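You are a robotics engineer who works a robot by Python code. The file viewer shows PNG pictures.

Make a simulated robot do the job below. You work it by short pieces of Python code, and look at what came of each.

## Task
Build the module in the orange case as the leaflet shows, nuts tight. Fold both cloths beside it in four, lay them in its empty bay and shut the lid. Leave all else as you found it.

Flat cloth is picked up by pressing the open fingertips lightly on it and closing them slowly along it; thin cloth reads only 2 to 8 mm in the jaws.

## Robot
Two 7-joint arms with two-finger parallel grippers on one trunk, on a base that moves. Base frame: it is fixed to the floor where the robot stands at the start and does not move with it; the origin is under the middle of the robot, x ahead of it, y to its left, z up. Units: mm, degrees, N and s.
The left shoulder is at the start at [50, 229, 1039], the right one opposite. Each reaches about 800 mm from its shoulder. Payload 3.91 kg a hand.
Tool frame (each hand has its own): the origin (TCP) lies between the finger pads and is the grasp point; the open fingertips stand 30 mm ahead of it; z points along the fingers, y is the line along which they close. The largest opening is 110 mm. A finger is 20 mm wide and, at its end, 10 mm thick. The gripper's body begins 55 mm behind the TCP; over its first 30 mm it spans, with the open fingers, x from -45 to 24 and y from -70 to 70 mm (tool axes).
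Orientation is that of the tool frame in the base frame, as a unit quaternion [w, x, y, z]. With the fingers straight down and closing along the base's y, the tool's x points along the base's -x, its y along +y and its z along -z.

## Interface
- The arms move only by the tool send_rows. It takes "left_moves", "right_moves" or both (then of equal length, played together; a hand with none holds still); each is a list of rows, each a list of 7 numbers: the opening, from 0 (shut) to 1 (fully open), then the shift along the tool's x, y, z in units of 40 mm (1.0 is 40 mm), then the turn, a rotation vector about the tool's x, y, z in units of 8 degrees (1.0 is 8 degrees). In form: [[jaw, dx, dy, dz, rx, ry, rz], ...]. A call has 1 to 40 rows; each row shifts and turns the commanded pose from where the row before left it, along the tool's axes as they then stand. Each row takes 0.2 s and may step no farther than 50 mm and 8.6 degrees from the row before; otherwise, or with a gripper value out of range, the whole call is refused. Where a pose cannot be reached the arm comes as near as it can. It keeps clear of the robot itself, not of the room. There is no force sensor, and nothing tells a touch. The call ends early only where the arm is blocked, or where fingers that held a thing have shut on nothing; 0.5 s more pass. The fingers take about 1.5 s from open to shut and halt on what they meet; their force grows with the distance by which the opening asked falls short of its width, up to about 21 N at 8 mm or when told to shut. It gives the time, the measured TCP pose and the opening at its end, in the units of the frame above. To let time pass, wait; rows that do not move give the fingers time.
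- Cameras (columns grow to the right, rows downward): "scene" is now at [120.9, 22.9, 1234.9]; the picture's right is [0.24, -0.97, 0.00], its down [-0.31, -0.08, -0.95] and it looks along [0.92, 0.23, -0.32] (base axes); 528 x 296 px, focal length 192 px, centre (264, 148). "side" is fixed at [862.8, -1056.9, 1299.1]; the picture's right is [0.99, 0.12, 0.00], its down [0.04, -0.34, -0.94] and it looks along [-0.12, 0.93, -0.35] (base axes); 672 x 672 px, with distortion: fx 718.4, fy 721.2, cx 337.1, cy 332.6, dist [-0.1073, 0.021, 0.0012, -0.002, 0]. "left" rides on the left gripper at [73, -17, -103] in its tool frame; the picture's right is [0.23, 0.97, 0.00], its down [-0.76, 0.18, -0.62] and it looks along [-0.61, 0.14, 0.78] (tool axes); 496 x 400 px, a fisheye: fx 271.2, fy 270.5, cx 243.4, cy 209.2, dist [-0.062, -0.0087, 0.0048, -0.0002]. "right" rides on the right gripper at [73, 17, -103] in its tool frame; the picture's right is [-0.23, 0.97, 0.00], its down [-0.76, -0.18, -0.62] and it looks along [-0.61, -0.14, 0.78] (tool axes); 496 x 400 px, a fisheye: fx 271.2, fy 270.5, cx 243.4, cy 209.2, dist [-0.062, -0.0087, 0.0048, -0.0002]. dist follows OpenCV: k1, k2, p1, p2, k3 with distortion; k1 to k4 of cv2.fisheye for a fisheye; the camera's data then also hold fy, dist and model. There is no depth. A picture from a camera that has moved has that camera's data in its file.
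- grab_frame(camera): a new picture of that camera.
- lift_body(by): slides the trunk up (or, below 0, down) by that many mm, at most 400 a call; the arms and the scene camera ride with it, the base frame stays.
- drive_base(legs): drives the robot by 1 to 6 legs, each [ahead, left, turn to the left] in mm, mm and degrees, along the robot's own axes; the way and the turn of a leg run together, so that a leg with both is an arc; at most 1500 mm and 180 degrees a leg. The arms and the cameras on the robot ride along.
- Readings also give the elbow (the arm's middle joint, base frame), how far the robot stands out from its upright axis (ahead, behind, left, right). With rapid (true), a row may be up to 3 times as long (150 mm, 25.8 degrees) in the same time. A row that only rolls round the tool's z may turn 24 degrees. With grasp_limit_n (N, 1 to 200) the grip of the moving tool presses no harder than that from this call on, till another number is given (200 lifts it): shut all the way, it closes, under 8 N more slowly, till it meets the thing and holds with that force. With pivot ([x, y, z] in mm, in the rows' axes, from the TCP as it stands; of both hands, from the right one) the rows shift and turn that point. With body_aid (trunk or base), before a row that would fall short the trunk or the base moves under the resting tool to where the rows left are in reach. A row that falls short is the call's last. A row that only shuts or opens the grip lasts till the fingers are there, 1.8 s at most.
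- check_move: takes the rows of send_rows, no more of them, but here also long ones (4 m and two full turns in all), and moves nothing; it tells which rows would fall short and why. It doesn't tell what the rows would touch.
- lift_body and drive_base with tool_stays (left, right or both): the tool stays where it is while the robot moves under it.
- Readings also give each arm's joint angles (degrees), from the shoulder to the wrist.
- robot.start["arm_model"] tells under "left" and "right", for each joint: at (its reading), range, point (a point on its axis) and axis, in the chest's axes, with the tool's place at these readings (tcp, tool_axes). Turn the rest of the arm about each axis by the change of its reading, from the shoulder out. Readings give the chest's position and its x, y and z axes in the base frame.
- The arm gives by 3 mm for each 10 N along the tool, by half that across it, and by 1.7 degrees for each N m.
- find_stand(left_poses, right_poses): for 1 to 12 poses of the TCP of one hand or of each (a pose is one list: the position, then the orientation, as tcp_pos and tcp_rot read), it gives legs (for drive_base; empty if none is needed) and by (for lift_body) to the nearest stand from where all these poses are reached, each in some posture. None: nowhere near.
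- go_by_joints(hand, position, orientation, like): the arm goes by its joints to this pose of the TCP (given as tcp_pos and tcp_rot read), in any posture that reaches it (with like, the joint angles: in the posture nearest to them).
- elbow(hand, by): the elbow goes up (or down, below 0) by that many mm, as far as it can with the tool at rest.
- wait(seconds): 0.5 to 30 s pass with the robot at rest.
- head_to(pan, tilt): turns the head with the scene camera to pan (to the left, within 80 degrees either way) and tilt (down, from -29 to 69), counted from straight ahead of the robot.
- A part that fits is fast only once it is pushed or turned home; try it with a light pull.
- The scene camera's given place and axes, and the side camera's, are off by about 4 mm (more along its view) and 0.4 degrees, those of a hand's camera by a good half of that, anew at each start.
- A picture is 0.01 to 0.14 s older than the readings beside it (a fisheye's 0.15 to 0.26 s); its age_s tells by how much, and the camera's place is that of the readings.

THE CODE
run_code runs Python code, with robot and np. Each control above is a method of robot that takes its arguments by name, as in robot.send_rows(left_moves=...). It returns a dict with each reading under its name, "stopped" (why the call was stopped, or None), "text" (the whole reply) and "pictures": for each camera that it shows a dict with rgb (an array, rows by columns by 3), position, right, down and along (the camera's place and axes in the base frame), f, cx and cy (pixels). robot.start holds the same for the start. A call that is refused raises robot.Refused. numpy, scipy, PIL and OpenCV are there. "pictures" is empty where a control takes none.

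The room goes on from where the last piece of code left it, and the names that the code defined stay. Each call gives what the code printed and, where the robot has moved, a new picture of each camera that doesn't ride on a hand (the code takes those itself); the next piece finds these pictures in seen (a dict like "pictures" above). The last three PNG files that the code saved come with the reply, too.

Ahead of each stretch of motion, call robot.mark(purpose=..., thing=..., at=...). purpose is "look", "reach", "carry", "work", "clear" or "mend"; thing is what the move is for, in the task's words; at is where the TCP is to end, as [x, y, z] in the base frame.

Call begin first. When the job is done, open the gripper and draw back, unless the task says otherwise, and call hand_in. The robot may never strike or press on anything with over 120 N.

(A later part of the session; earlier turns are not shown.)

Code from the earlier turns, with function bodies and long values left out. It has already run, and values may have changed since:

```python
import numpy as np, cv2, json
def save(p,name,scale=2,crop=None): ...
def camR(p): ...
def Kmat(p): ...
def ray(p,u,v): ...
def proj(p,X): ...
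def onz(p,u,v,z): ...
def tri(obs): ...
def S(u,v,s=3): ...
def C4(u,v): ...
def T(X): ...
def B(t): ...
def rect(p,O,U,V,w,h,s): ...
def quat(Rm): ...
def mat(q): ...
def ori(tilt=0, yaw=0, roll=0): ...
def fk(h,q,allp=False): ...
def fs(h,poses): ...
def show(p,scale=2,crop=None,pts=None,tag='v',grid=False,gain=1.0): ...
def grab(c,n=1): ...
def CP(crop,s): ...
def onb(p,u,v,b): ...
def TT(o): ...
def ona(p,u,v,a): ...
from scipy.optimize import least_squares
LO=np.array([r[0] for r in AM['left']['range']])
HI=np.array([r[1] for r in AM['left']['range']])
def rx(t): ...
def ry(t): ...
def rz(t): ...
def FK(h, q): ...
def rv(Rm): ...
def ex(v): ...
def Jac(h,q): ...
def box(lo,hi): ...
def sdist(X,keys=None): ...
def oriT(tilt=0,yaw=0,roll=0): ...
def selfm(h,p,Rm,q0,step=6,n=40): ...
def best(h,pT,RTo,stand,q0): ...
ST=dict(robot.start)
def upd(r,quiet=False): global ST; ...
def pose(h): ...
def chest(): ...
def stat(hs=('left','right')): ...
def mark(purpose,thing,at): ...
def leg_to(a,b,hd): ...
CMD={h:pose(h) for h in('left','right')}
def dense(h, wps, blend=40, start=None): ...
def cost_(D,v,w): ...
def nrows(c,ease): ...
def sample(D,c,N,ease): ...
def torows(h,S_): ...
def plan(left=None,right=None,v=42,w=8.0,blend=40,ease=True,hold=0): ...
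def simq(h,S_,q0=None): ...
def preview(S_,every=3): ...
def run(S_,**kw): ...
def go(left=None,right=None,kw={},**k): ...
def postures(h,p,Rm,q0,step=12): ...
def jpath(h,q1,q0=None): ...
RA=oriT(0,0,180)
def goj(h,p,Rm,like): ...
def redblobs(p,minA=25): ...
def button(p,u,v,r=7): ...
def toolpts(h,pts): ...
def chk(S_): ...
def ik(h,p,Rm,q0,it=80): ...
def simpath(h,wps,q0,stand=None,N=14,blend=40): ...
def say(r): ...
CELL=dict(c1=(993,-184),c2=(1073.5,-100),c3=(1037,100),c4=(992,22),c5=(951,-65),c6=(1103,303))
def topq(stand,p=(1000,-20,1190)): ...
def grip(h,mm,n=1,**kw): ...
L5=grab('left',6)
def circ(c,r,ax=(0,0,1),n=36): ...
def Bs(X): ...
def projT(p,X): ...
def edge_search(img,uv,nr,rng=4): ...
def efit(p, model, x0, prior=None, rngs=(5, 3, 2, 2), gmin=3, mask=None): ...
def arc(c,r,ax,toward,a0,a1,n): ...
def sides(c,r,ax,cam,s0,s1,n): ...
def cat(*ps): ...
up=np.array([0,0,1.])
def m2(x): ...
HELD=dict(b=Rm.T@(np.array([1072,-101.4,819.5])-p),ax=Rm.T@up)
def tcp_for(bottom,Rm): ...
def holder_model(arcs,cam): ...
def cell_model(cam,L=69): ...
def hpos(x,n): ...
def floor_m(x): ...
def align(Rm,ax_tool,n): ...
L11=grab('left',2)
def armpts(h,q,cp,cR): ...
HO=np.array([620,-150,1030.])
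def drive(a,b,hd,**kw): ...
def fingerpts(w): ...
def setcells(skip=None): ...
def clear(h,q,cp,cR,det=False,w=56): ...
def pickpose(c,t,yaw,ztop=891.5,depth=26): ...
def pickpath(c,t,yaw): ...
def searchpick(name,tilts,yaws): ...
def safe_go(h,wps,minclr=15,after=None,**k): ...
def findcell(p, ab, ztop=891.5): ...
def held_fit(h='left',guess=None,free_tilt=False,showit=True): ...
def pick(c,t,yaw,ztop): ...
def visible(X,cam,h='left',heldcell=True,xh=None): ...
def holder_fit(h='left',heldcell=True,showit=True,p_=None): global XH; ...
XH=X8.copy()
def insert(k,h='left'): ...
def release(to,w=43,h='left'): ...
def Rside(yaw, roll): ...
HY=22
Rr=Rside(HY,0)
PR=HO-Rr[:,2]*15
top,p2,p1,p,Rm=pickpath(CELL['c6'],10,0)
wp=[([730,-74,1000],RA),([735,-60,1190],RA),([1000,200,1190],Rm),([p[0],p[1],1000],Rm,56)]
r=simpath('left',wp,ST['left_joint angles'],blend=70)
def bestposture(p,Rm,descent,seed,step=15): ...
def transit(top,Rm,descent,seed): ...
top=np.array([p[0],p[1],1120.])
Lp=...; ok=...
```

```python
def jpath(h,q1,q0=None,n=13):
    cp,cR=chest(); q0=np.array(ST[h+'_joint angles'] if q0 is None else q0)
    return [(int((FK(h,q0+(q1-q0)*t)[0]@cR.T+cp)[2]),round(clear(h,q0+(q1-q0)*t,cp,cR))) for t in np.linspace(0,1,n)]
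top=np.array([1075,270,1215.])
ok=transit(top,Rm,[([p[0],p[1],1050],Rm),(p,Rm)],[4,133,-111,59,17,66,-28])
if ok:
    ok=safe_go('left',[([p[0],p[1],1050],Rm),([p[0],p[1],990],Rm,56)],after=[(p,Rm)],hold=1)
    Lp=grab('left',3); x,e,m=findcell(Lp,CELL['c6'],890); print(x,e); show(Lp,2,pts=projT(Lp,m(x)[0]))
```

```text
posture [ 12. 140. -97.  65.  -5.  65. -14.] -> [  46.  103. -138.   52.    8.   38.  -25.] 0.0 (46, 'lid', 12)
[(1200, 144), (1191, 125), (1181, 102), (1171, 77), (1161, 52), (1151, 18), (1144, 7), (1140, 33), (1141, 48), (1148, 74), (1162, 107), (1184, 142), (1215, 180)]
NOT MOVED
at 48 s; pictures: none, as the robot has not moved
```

```python
ok=safe_go('left',[([1040,235,1190],Rm),([p[0],p[1],1010],Rm,56)],after=[(p,Rm)],blend=70,hold=1)
Lp=grab('left',3); x,e,m=findcell(Lp,CELL['c6'],890); print(x,e)
print(say(simpath('left',[(p,Rm)],ST['left_joint angles'])))
show(Lp,2,pts=projT(Lp,m(x)[0]))
```

```text
sim [  84.  129. -101.   61.  -81.   68.   12.] e0.0 (53, 'handle', 'finger')
after [ 101.  125. -123.   52.  -81.   57.    8.] e0.0 (27, 'lid', 11)
t 52.1 chest [ 318.3  135.5 1238.9] hd -81.1 out [450.0, 300.0, 880.0, 420.0]
left [1098.8  302.8 1010.5] w 55.6 z [ 17.   0. -99.] x [99.  0. 17.] q [  86.  130. -100.   61.  -83.   70.   12.] elb [ 772.  340. 1248.] clr 99 ('lid', 31)
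[1103.5  303.4  888.8] 0.27
[ 103.  126. -122.   52.  -84.   59.    8.] e0.0 (25, 'lid', 11)
at 52 s; pictures: scene, side, v26.png
```

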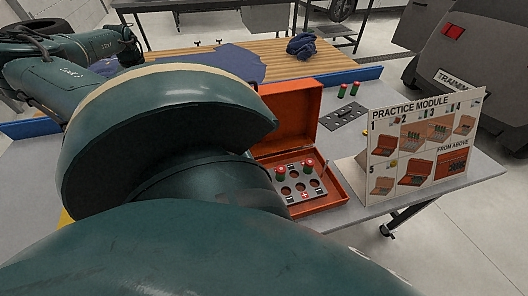

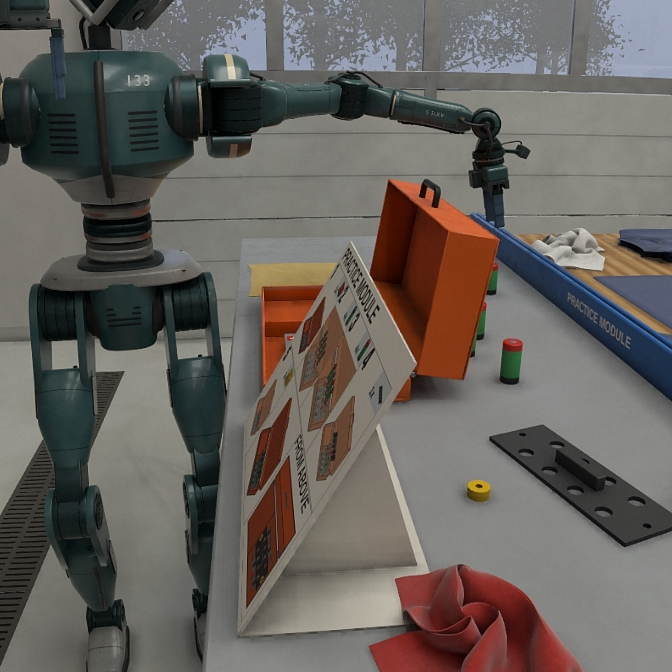

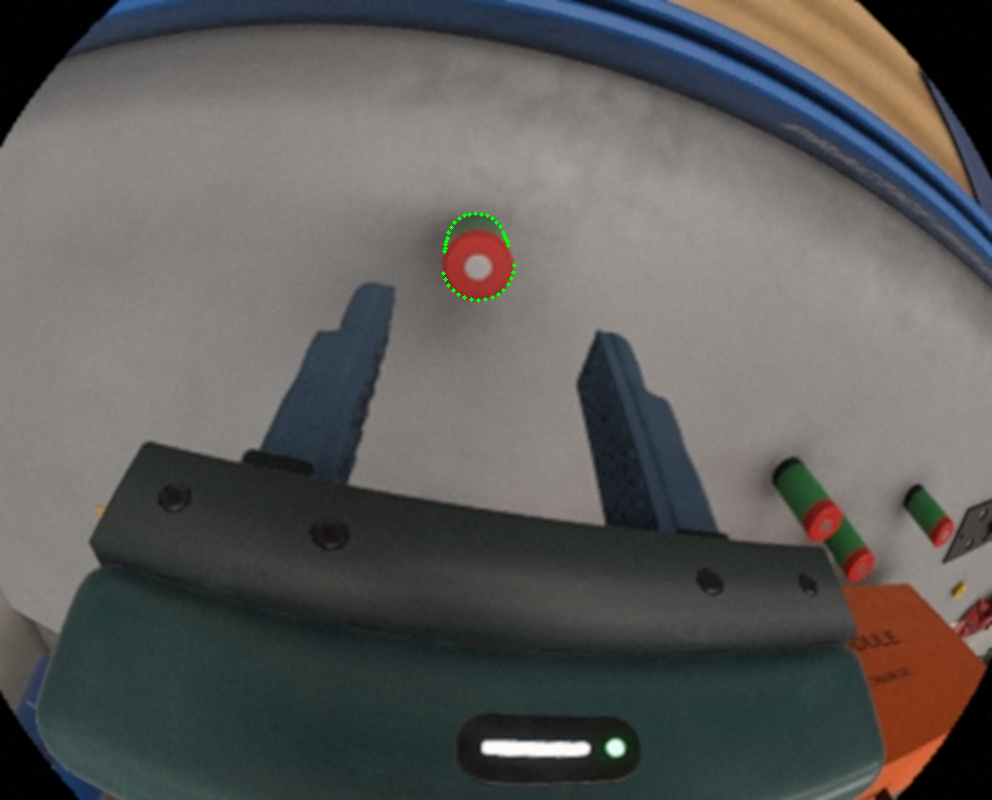

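```python
pick(x[:2],10,0,889.5); del CELL['c6']; setcells()
def ho_pose(Rm):
    Rq=rz(np.radians(-90+HY))@Rm; Rq=align(Rq,HELD['ax'],up)
    return tcp_for(HO-[0,0,34.2],Rq),Rq
Rp=CMD['left'][1]; ph,Rq=ho_pose(Rp); p=CMD['left'][0]
WAITR=PR-Rr[:,2]*85
wl=[(p+[0,0,300],Rp),([760,0,1225],rz(np.radians(-40))@Rp),(ph+[15,15,70],Rq),(ph,Rq)]
print(say(simpath('left',wl,ST['left_joint angles'],blend=70)))
wr=[(WAITR+[-60,-20,70],Rr,70),(WAITR,Rr,60)]
print(say(simpath('right',wr,ST['right_joint angles'])))
S_=plan(left=wl,right=wr,blend=70,hold=1); print(len(S_['left']),chk(S_))
```

```text
left width 31.1
held [1101.   303.6  817.1   -0.1    0.6] 0.11 tool [-12.2   1.2  75.9] [ 17.2  -0.7 -98.5]
t 54.5 chest [ 318.4  135.3 1242.2] hd -81.1 out [450.0, 300.0, 880.0, 420.0]
left [1099.9  304.7  894. ] w 31.1 z [ 17.   0. -99.] x [99.  0. 17.] q [ 105.  126. -123.   50.  -85.   59.    7.] elb [ 786.  318. 1187.] clr 25 ('lid', 11)
[-28. 128.  24. 140. -85.  58.  82.] e0.0 (38, 'lid', 11)
[  61.   19.  -93.   92.   -8.   28. -113.] e0.0 (130, 'leaf', 'finger')
27 every row is in reach
at 55 s; pictures: scene, side, v27.png
```

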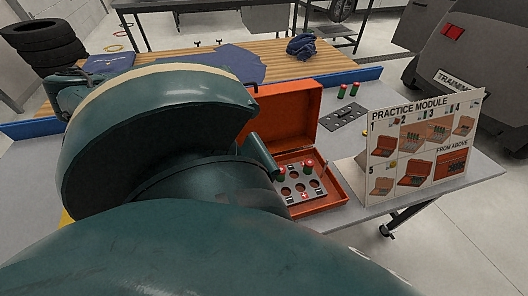

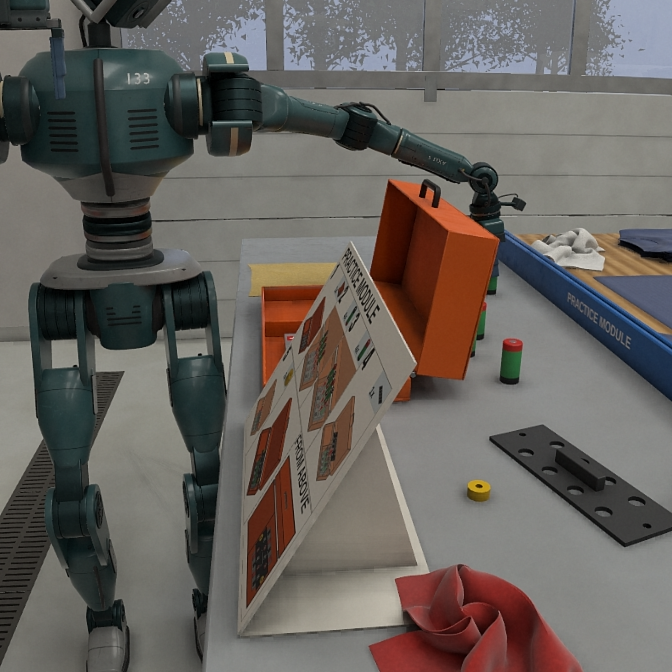

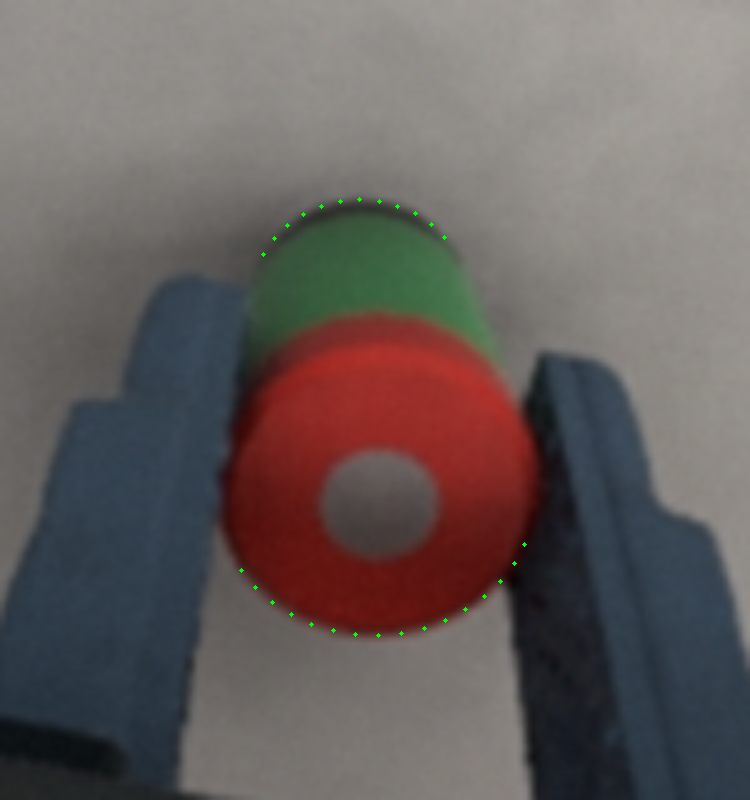

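```python
mark('carry','cell, to turn it over',ph)
run(S_); stat()
Lp=grab('left',3); Rp_=grab('right',3)
p,Rm=pose('left'); cb=p+Rm@HELD['b']; cax=Rm@HELD['ax']; print(cb,cax*100)
pts=np.vstack([circ(cb,16,cax,18),circ(cb+cax*68.3,16,cax,18)])
show(Rp_,3,(100,0,400,280),grid=20,pts=projT(Rp_,pts))
pr_,Rr_=pose('right'); w=ST['right_width']/2
show(Lp,2,grid=20,pts=projT(Lp,pr_+np.array([[x,y,30] for x in(-7,7) for y in(-w,w)])@Rr_.T))
```

```text
t 60.4 chest [ 318.2  135.2 1239.6] hd -81.1 out [450.0, 300.0, 530.0, 370.0]
left [ 619.3 -148.9 1072.4] w 31.1 z [  7. -16. -99.] x [ 37. -91.  17.] q [-26. 130.  22. 140. -84.  56.  81.] elb [ 799.   52. 1415.] clr 129 ('leaf', 36)
right [ 526.9 -187.1 1029.7] w 59.6 z [93. 38. -0.] x [ -0.   0. 100.] q [  61.   19.  -93.   92.   -9.   28. -112.] elb [  59. -219. 1093.] clr 130 ('leaf', 'finger')
[ 619.  -150.   995.5] [  0.2  -0.1 100. ]
at 60 s; pictures: scene, side, v28.png, v29.png
```

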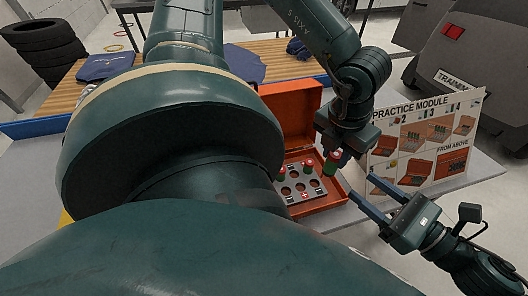

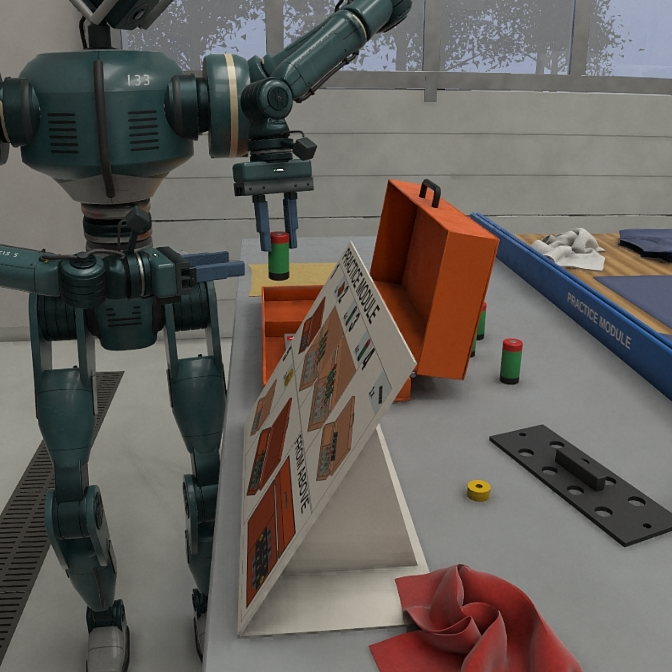

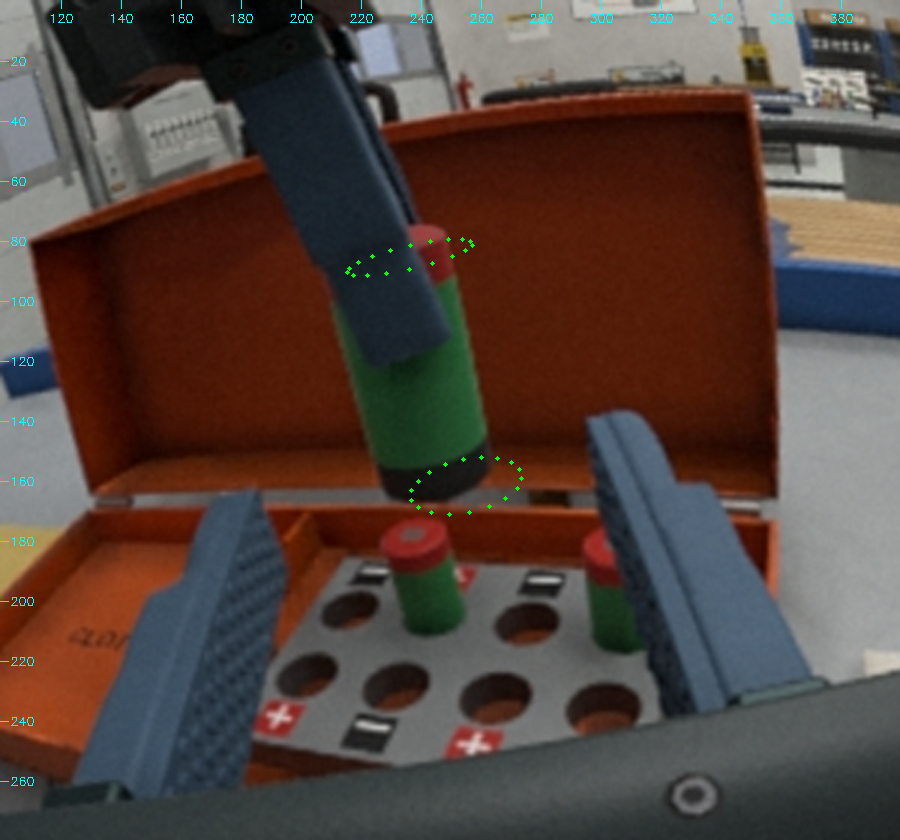

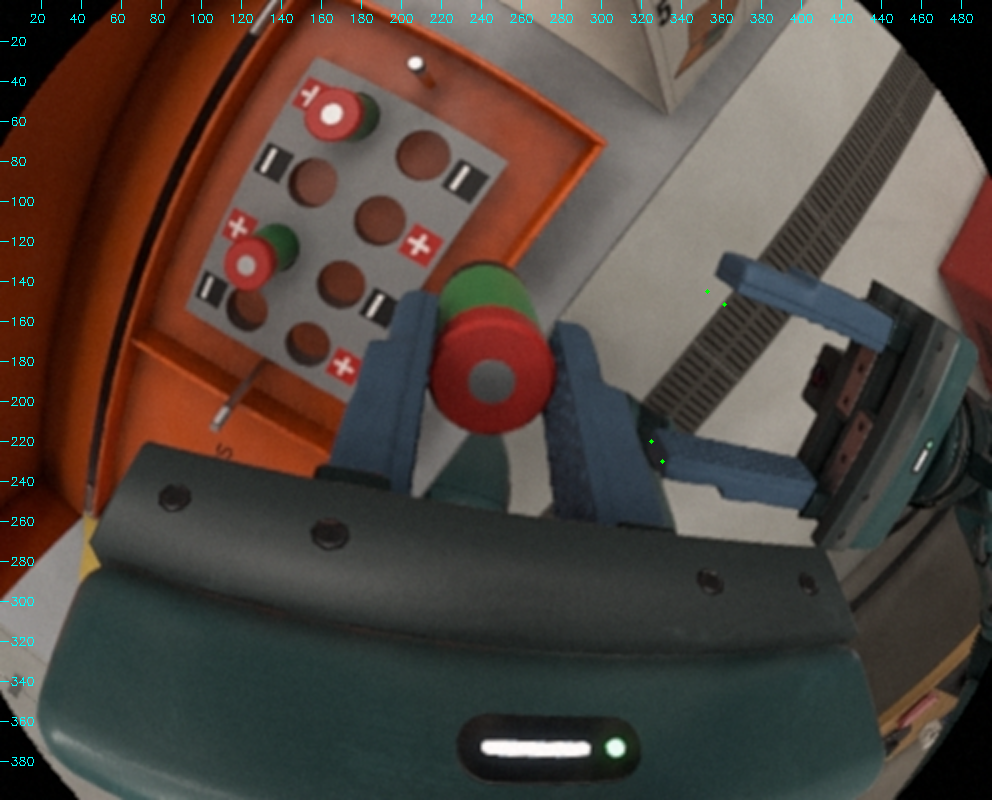

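```python
def side_cell_model(cam,ax):
    def m(x):
        a=ax+np.r_[x[3:5]/100,0]; a/=np.linalg.norm(a); c=x[:3]
        return cat(arc(c,16,a,cam,-70,70,12),arc(c+a*9,16,a,cam,-70,70,10) if False else arc(c,16,a,cam,-60,60,3),sides(c,16,a,cam,4,36,8))
    return m
camr=T(Rp_['position'])
x0=least_squares(lambda x:np.r_[projT(Rp_,x)[0]-[244.5,156.3],(x-cb)@Rr[:,2]*.2],cb).x
m=side_cell_model(camr,cax); xr,e,tg=efit(Rp_,m,np.r_[x0,0,0],prior=lambda x:np.r_[x[3:]*.5,((x[:3]-cb)@Rr[:,2]-4)*.2]); print(xr,e,'offset',xr[:3]-cb,'in right axes',Rr.T@(xr[:3]-cb))
ft=pr_+np.array([[x,y,z] for x in(-7,7) for y in(-w,w) for z in (30,)]+[[x,y,z] for x in(-10,10) for y in(-w,w) for z in (0,)])@Rr_.T
show(Rp_,5,(150,60,340,220),grid=10,pts=np.vstack([projT(Rp_,m(xr)[0]),projT(Rp_,ft),projT(Rp_,circ(xr[:3]+cax*68.3,16,cax,18))]))
```

```text
[ 614.2 -144.5 1002.2   -0.3   -1.2] 0.31 offset [-4.8  5.5  6.7] in right axes [ 6.7 -6.9 -2.4]
at 60 s; pictures: v30.png
```

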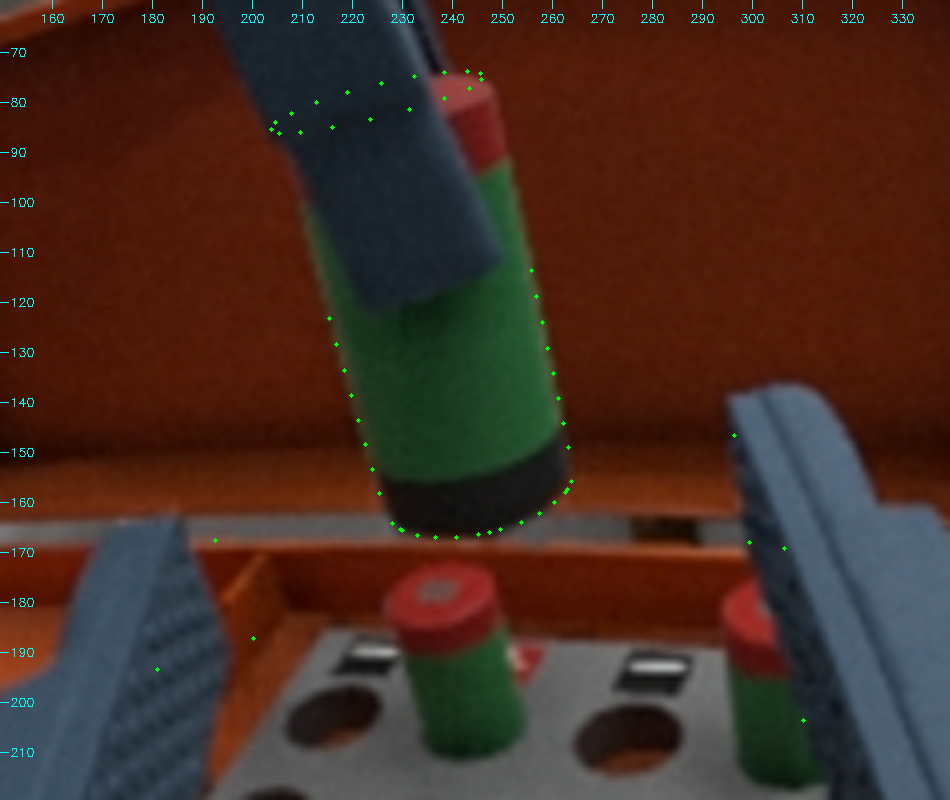

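```python
PR2=PR+Rr@np.array([6,-4.7,0])
mark('reach','cell, to turn it over',PR2)
go(right=[(PR2-Rr[:,2]*50,Rr,56),(PR2,Rr,54)],v=30,blend=20); grip('right',0,2); stat()
Rp_=grab('right',3); show(Rp_,3,(100,0,400,280),grid=20)
```

```text
right width 31.5
t 63.0 chest [ 318.2  135.2 1239.6] hd -81.1 out [420.0, 300.0, 530.0, 300.0]
left [ 619.6 -148.4 1072.5] w 31.1 z [  7. -15. -99.] x [ 37. -91.  17.] q [-26. 130.  22. 140. -84.  56.  81.] elb [ 799.   52. 1415.] clr 129 ('leaf', 36)
right [ 603.9 -150.9 1035.5] w 31.5 z [93. 37. -0.] x [  0.  -0. 100.] q [  60.    6.  -93.   86.  -11.   21. -110.] elb [ 131. -215. 1083.] clr 96 ('leaf', 20)
at 63 s; pictures: scene, side, v31.png
```

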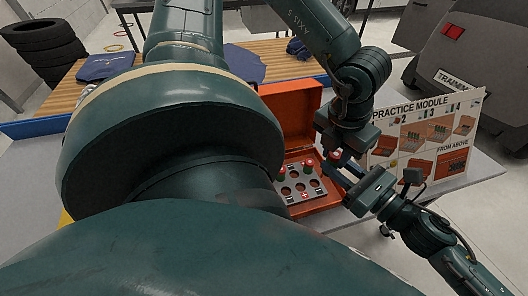

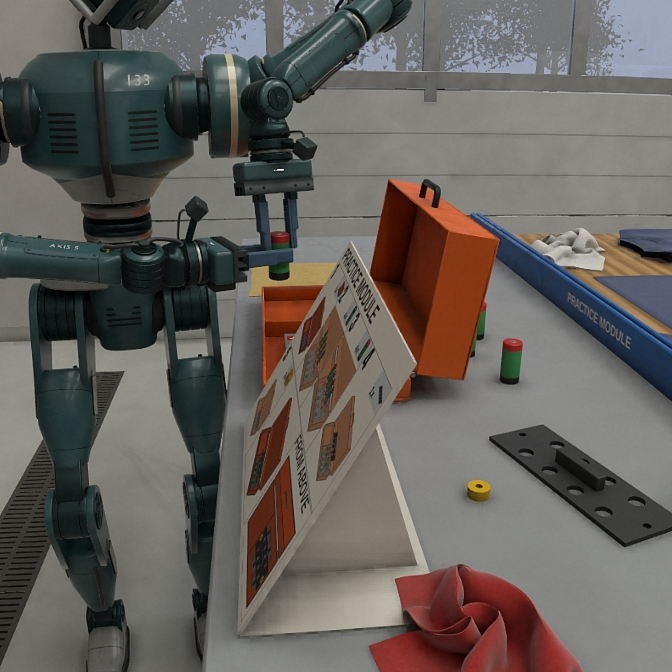

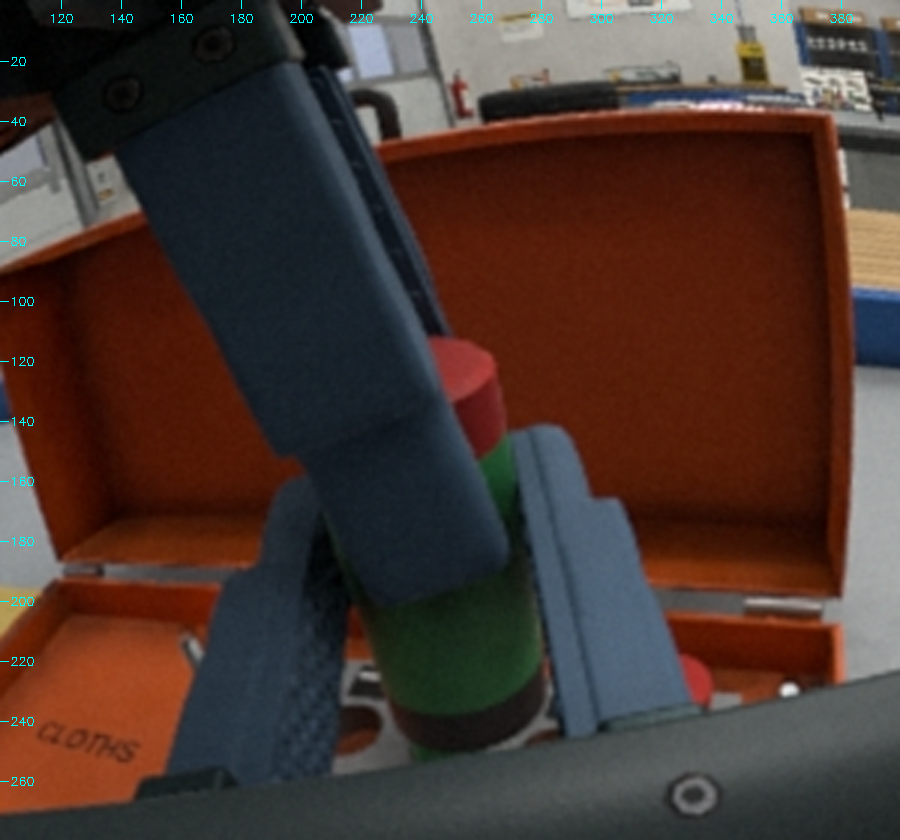

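```python
RY=oriT(0,-90+HY,180)
def flip_roll(sign):
    mark('work','cell, turn it over',CMD['right'][0])
    grip('left',54,3)
    go(left=[(HO+[0,0,92],RY,54)],v=30)
    p,Rm=CMD['right']; run({'right':[(p,Rm@rz(sign*np.radians(a)),0) for a in [14,36,59,82,105,128,151,170,180,180]]}); stat()
flip_roll(1)
Lp=grab('left',5); cam=T(Lp['position'])
m=cell_model(cam,68.3)
show(Lp,5,(170,70,330,230),grid=10,pts=projT(Lp,m(np.r_[HO-[0,0,34.2],0,0])[0]),gain=1.3)
```

```text
left width 54.2
t 67.4 chest [ 318.3  135.6 1238.6] hd -81.1 out [420.0, 300.0, 540.0, 300.0]
left [ 620.1 -149.7 1122.5] w 54.2 z [   0.   -0. -100.] x [ 37. -93.   0.] q [-22. 129.  27. 131. -62.  68.  65.] elb [ 799.   68. 1418.] clr 148 ('leaf', 36)
right [ 603.7 -150.7 1035.2] w 31.5 z [93. 37. -1.] x [  -1.   -0. -100.] q [  83.   -1. -120.   86.   60.   32.   20.] elb [ 170. -248. 1189.] clr 96 ('leaf', 26)
at 67 s; pictures: scene, side, v32.png
```

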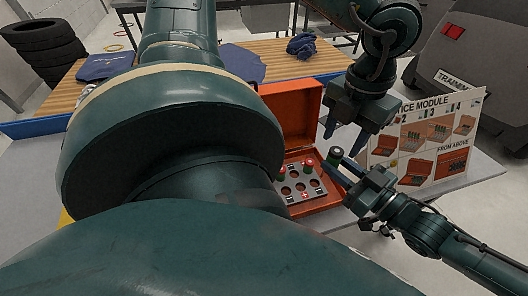

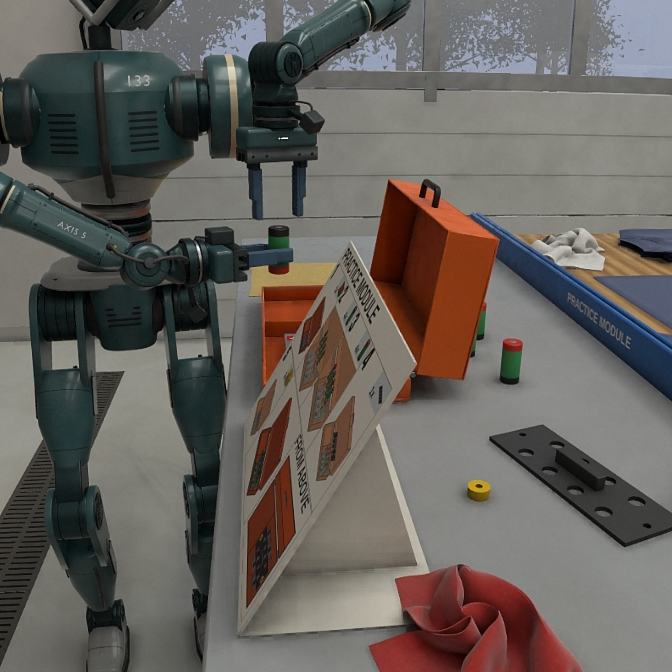

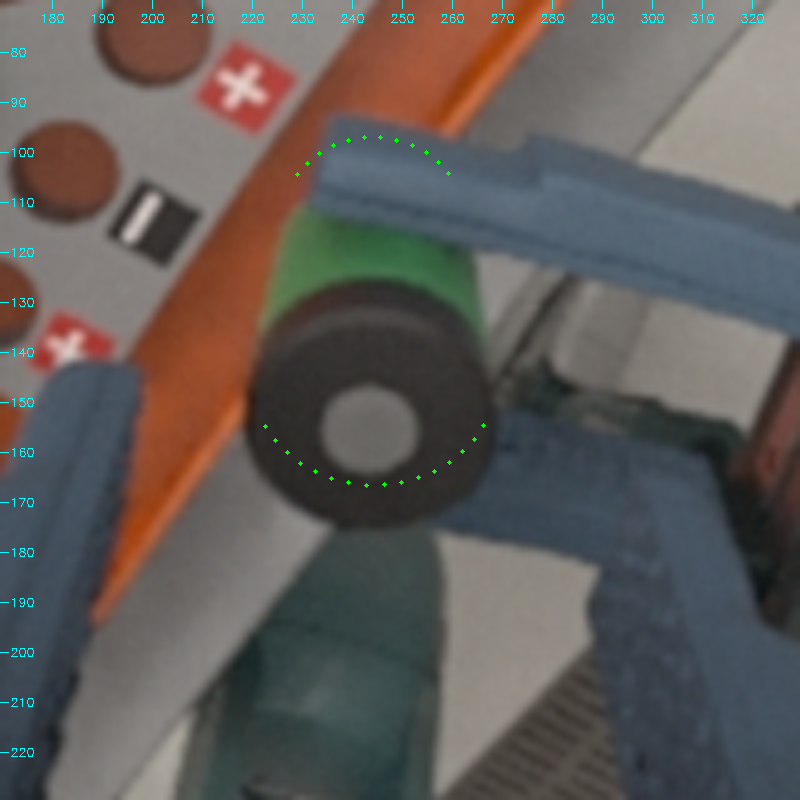

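```python
def top_fit(p_,guess,showit=False):
    cam=T(p_['position'])
    def m(x): 
        t=np.array(x[:3]); return cat(arc(t,16,up,cam,100,260,20),arc(t-up*x[3],16,up,cam,-70,70,14))
    x,e,tg=efit(p_,m,np.r_[guess,9],prior=lambda x:[(x[3]-9)*.7,(x[2]-guess[2])*.2],rngs=(6,4,2,2))
    if showit: show(p_,5,(170,70,330,230),pts=projT(p_,m(x)[0]),gain=1.3)
    print('top',x,e); return x[:3]
g=T(onz(Lp,243.6,155.5,1073)); tp=top_fit(Lp,g,True)
def regrip(tp,depth=26):
    p=tp+[0,0,30-depth]-RY[:,1]*1.1-RY[:,0]*(-0.8)
    mark('reach','cell',p); go(left=[(p+[0,0,28],RY,52),(p,RY,52)],v=24,blend=10); grip('left',0,2)
    HELD['b']=RY.T@(tp-[0,0,68.3]-p); HELD['ax']=RY.T@up; stat()
regrip(tp)
```

```text
top [ 619.7 -149.1 1074.7    9.1] 0.2
left width 31.5
t 69.6 chest [ 318.3  135.5 1238.6] hd -81.1 out [420.0, 300.0, 540.0, 300.0]
left [ 621.  -149.1 1078.4] w 31.5 z [  -0.   -0. -100.] x [ 37. -93.   0.] q [-28. 130.  24. 133. -69.  60.  69.] elb [ 800.   47. 1411.] clr 111 ('leaf', 36)
right [ 604.2 -150.3 1035.6] w 31.3 z [93. 37. -1.] x [  -1.   -1. -100.] q [  82.   -1. -120.   86.   60.   32.   20.] elb [ 170. -248. 1189.] clr 95 ('leaf', 26)
at 70 s; pictures: scene, side, v33.png
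```

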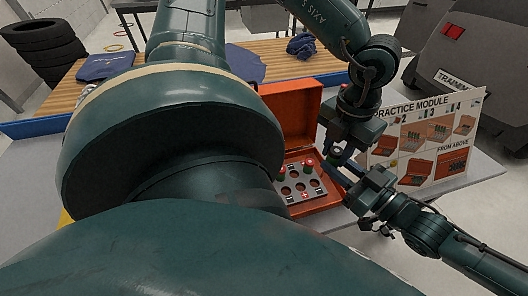

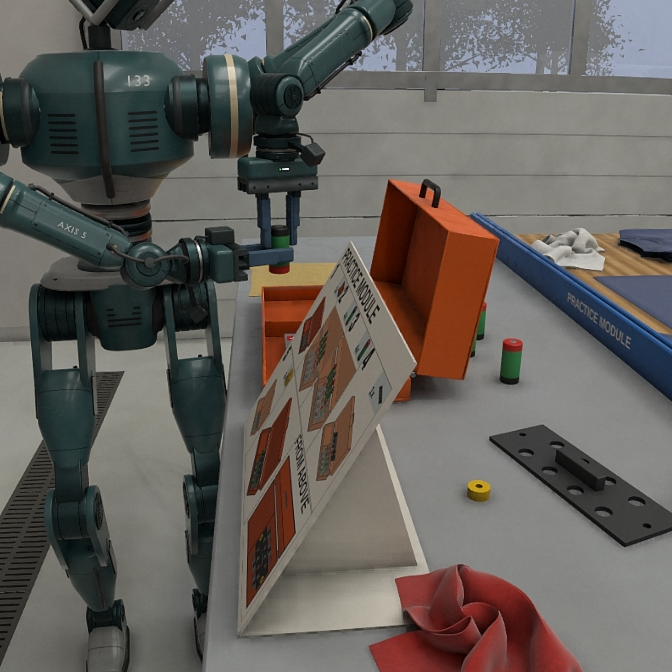

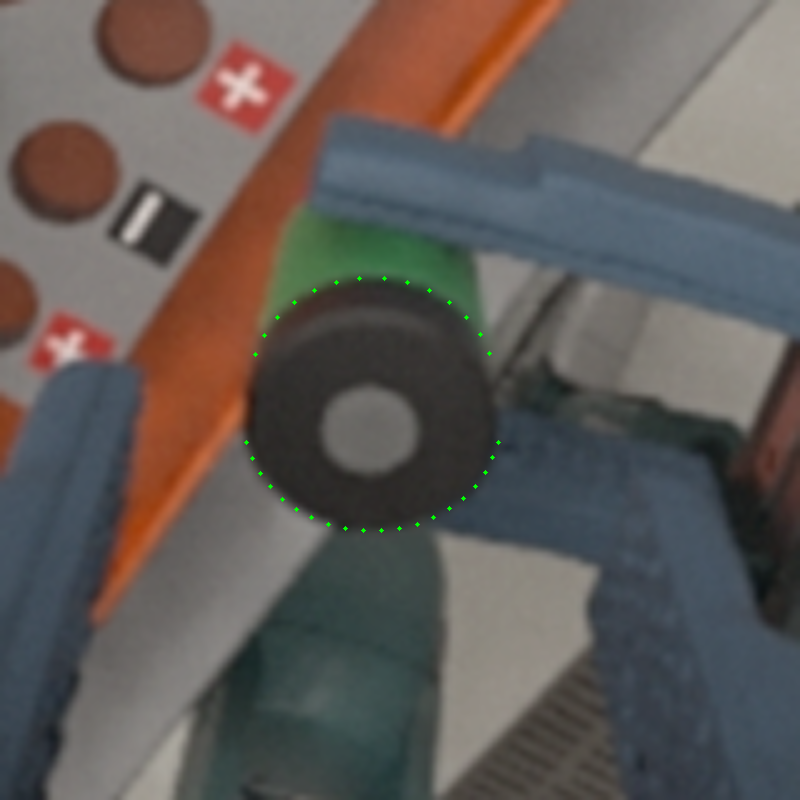

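```python
def right_back():
    Rm=CMD['right'][1]; w=PR2-Rr[:,2]*110
    mark('clear','cell',w); grip('right',56,3); go(right=[(w,Rm,56)],v=45)
def to_hole(k,Rm,via=None,**kw):
    Rm=align(Rm,HELD['ax'],up); H=hpos(XH,k)[0]; hv=tcp_for(H+[0,0,16],Rm); hi=tcp_for(H+[0,0,95],Rm)
    mark('carry','cell into its socket',hv-[0,0,37])
    ok=safe_go('left',(via or [])+[(hi,Rm),(hv,Rm)],after=[(hv-[0,0,38],Rm)],hold=2,**kw)
    if ok: holder_fit()
    return ok
right_back(); held_fit(free_tilt=True)
ok=to_hole('B3',RY,blend=30)
```

```text
right width 56.3
held [ 616.8 -146.4 1007.5    6.4   -5. ] 0.28 tool [-4.1  3.3 70.4] [  7.1  -4.1 -99.7]
sim [ -40.  112.    5.  127. -104.   51.   66.] e0.0 (45, 'lid', 24)
after [ -53.  115.   10.  123. -110.   45.   71.] e0.0 (39, 'lid', 24)
t 73.9 chest [ 318.4  135.6 1239.3] hd -81.1 out [450.0, 300.0, 590.0, 360.0]
left [ 730.3 -123.1  935.6] w 31.5 z [   7.   -5. -100.] x [ 37. -93.   7.] q [ -40.  111.    6.  127. -105.   52.   65.] elb [ 851.   79. 1313.] clr 44 ('lid', 24)
holder [703.26, -100.27, 850.2, -0.38, -0.3, 0.36, 16.73] 0.09 38
at 74 s; pictures: scene, side, v34.png, v35.png
```

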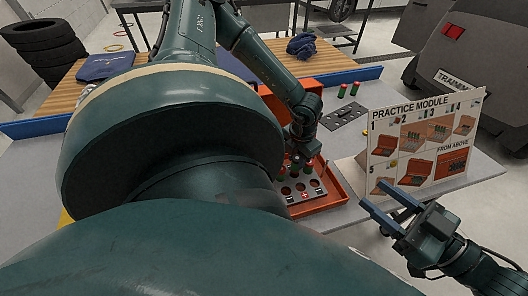

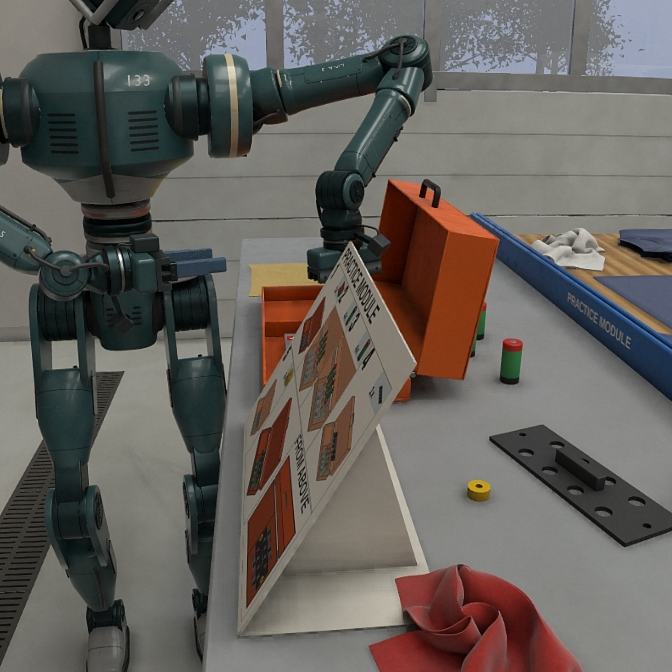

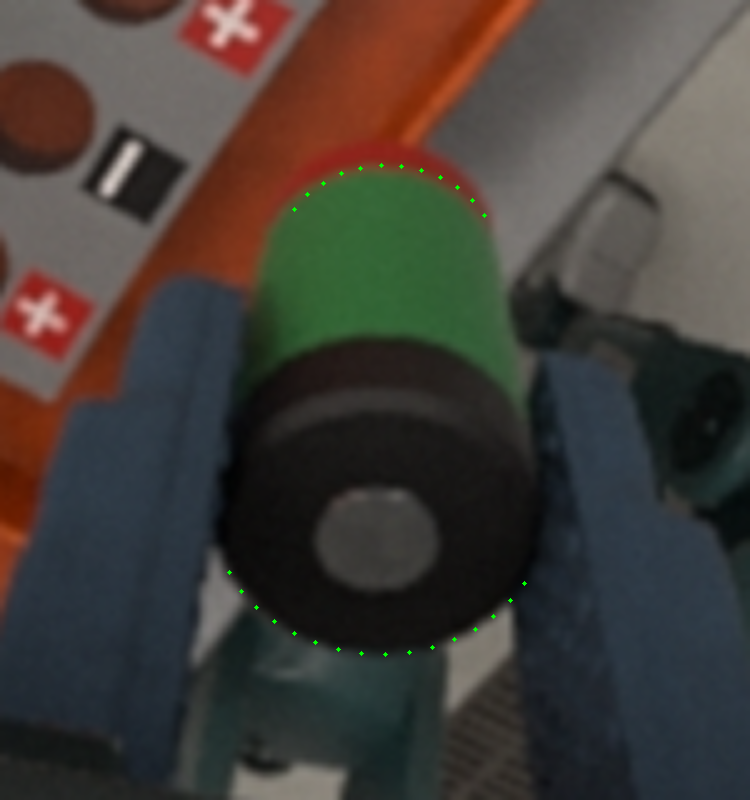

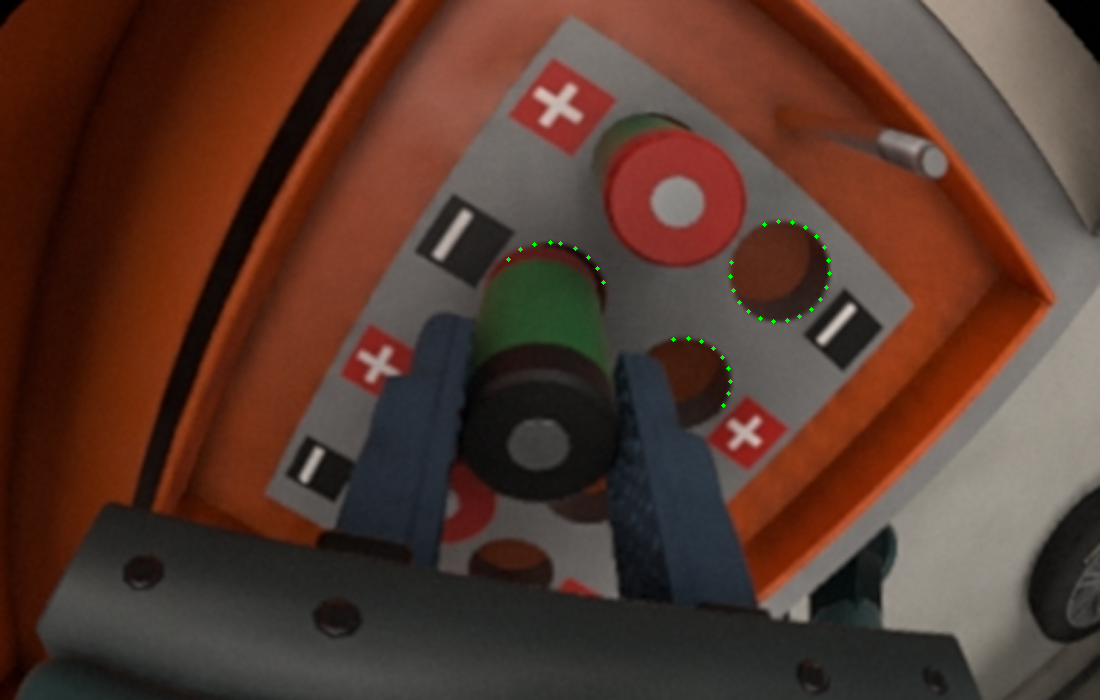

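```python
cam=T(L5['position'])
def m5(x):
    c=x[:3]; return cat(arc(c,16,up,cam,-55,55,12),arc(c+up*68.3,16,up,cam,115,245,16),arc(c+up*x[3],16,up,cam,-45,45,10),arc(c+up*(68.3-x[4]),16,up,cam,-55,55,12))
xb,e,_=efit(L5,m5,[1072.6,-101.4,822.5,9,12],rngs=(2,1.5,1.5)); print(xb,e)
BLK,RED=xb[3],xb[4]
def held_fit(h='left',redup=True,tiltw=.6,showit=True):
    p_=grab(h,5); cam=T(p_['position']); p,Rm=pose(h); lo,hi=(BLK,RED) if redup else (RED,BLK)
    t0=np.arctan2(HELD['ax'][0],-HELD['ax'][2]); top0=HELD['b']+HELD['ax']*68.3
    def par(x):
        ax=np.array([np.sin(x[2]/100),-0.007,-np.cos(x[2]/100)]); top=np.array([x[0],x[3],x[1]]); return top-ax*68.3,ax
    def m(x):
        b,ax=par(x); c=p+Rm@b; ax=Rm@ax
        return cat(arc(c+ax*lo,16,ax,cam,-45,45,12),arc(c+ax*(68.3-hi),16,ax,cam,-55,55,14),arc(c+ax*68.3,16,ax,cam,115,245,16))
    x0=np.array([top0[0],top0[2],t0*100,0.8])
    x,e,tg=efit(p_,m,x0,prior=lambda x:[(x[1]-x0[1])*.1,(x[2]-x0[2])*tiltw,(x[3]-.8)*1.],rngs=(2.5,2,1.5,1.5))
    HELD['b'],HELD['ax']=par(x); print('held',x,e,'tool',HELD['b'],HELD['ax']*100)
    if showit:
        c=p+Rm@HELD['b']; show(p_,5,(170,90,320,250),pts=projT(p_,np.vstack([m(x)[0],arc(c,16,Rm@HELD['ax'],cam,-50,50,7)[0]])),gain=1.3)
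HELD['b']=np.array([-0.8,1.2,72.]); HELD['ax']=np.array([0,0,-1.])
held_fit(redup=False,tiltw=.1)
```

```text
[1072.4 -101.4  822.1    8.    10.5] 0.23
held [0.5 2.4 2.4 0.6] 0.26 tool [-1.2  1.1 70.7] [   2.4   -0.7 -100. ]
at 74 s; pictures: v36.png
```

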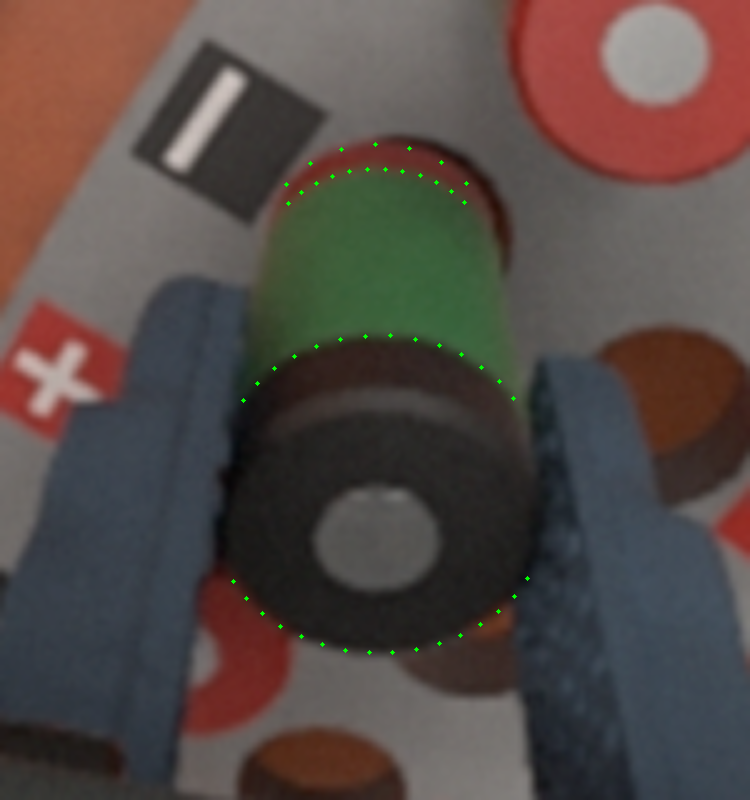

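```python
HELD['b']=np.array([-1.4,1.15,71.4]); HELD['ax']=np.array([.013,-.007,-1.]); HELD['ax']/=np.linalg.norm(HELD['ax'])
ok=insert('B3')
if ok: release([729,-125,960])
stat(['left']); Lp=grab('left',2); show(Lp,2.5,(30,20,470,300))
```

```text
bottom now [ 733.6 -125.8  864.3] hole [ 729.4 -125.1  850.5] err [ 0.6  0.7 -0.6]
left off by [-0.  0.  4.] 0.5 deg
entry lag [-0.  0.  4.]
NOT IN
t 75.0 chest [ 317.5  136.5 1239.6] hd -81.1 out [450.0, 300.0, 590.0, 360.0]
left [ 729.8 -124.8  919.9] w 31.5 z [   2.   -1. -100.] x [ 37. -93.   2.] q [ -46.  113.    9.  123. -100.   49.   62.] elb [ 850.   64. 1309.] clr 39 ('lid', 24)
at 75 s; pictures: scene, side, v37.png
```

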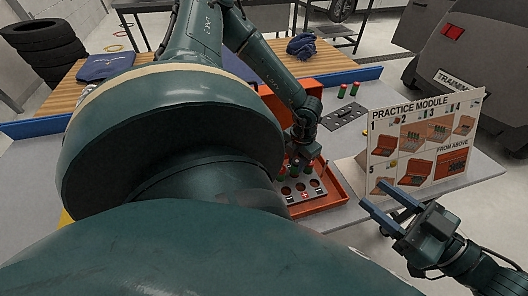

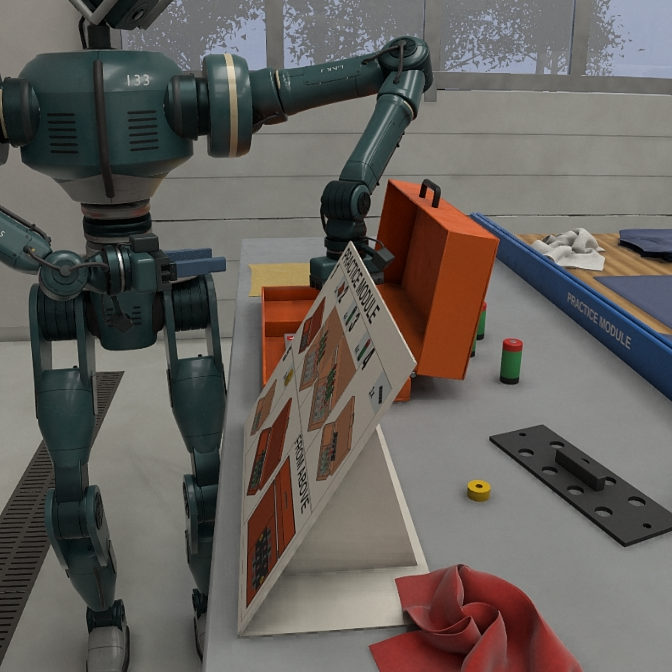

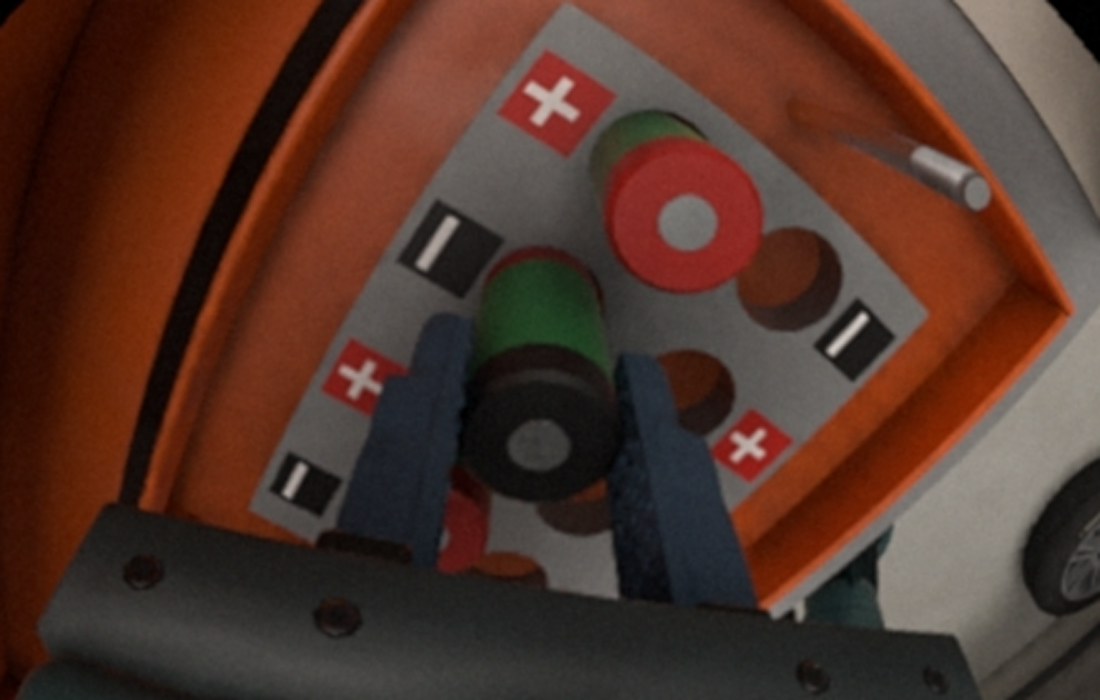

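```python
Lp=grab('left',8); holder_fit(p_=Lp,showit=False); held_fit(redup=False,tiltw=.2,showit=False)
p,Rm=pose('left'); cb=p+Rm@HELD['b']; c,n=hpos(XH,'B3'); print(cb,c,'tool offset hole-cell',Rm.T@(c-cb))
cam=T(Lp['position'])
show(Lp,12,(205,105,285,165),gain=1.8,pts=projT(Lp,arc(c,16.73,n,cam,-90,90,9)[0]))
```

```text
holder [701.53, -99.76, 848.43, -0.53, -0.13, 0.58, 16.73] 0.09 25
held [0.6 2.1 2.4 0.7] 0.2 tool [-1.1  1.2 70.4] [   2.4   -0.7 -100. ]
[ 730.  -125.2  849.5] [ 727.8 -124.5  848.7] tool offset hole-cell [-1.5  1.8  0.7]
at 75 s; pictures: v38.png
```

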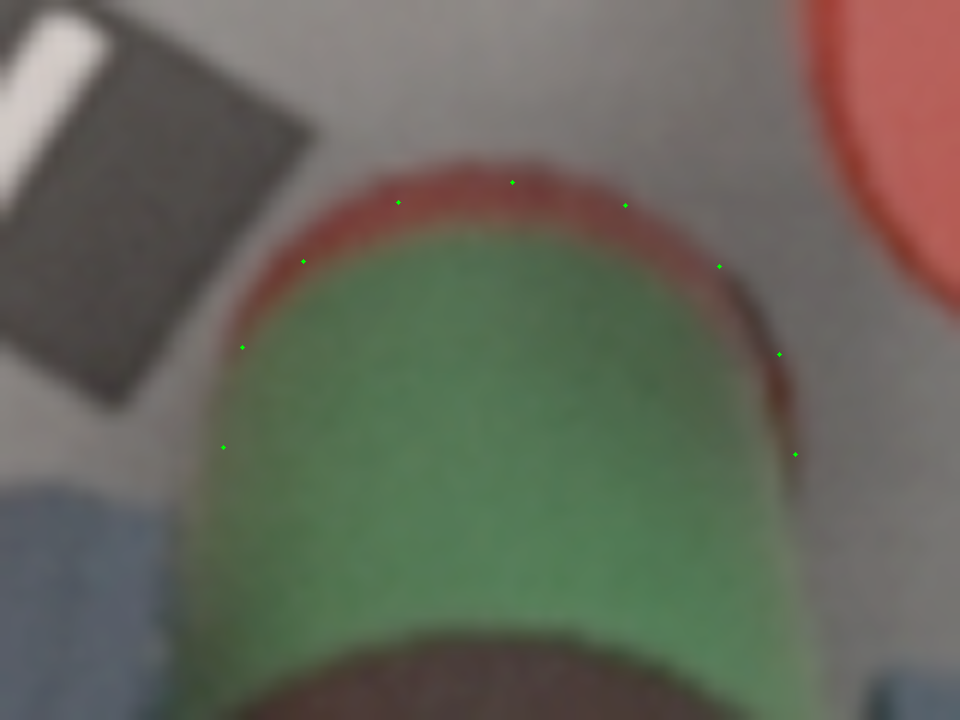

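```python
mark('mend','cell into its socket',CMD['left'][0]-[0,0,17])
go(left=[(CMD['left'][0]+[0,0,7.5],CMD['left'][1])],v=8,hold=1)
holder_fit(showit=False)
ok=insert('B3')
if ok: release([729,-125,960])
stat(['left']); Lp=grab('left',2); show(Lp,2.5,(30,20,470,300))
```

```text
left off by [ 0.4  0.9 -1.2] 0.3 deg
holder [702.12, -99.83, 848.96, -0.27, -0.1, 0.43, 16.73] 0.05 28
bottom now [ 729.9 -124.3  851.8] hole [ 728.3 -124.6  849.1] err [ 0.4  0.9 -1.2]
entry lag [0.1 0.6 0.5]
left off by [-0.5  0.1  4.7] 0.2 deg
seat lag [-0.5  0.1  4.7] depth 19.300771243813074
width 43.4
t 78.5 chest [ 318.2  135.6 1239.1] hd -81.1 out [450.0, 300.0, 590.0, 360.0]
left [ 729.  -122.8  900. ] w 43.4 z [   2.   -2. -100.] x [ 37. -93.   3.] q [ -52.  113.   10.  122. -104.   46.   64.] elb [ 849.   55. 1301.] clr 36 ('lid', 24)
at 79 s; pictures: scene, side, v39.png
```

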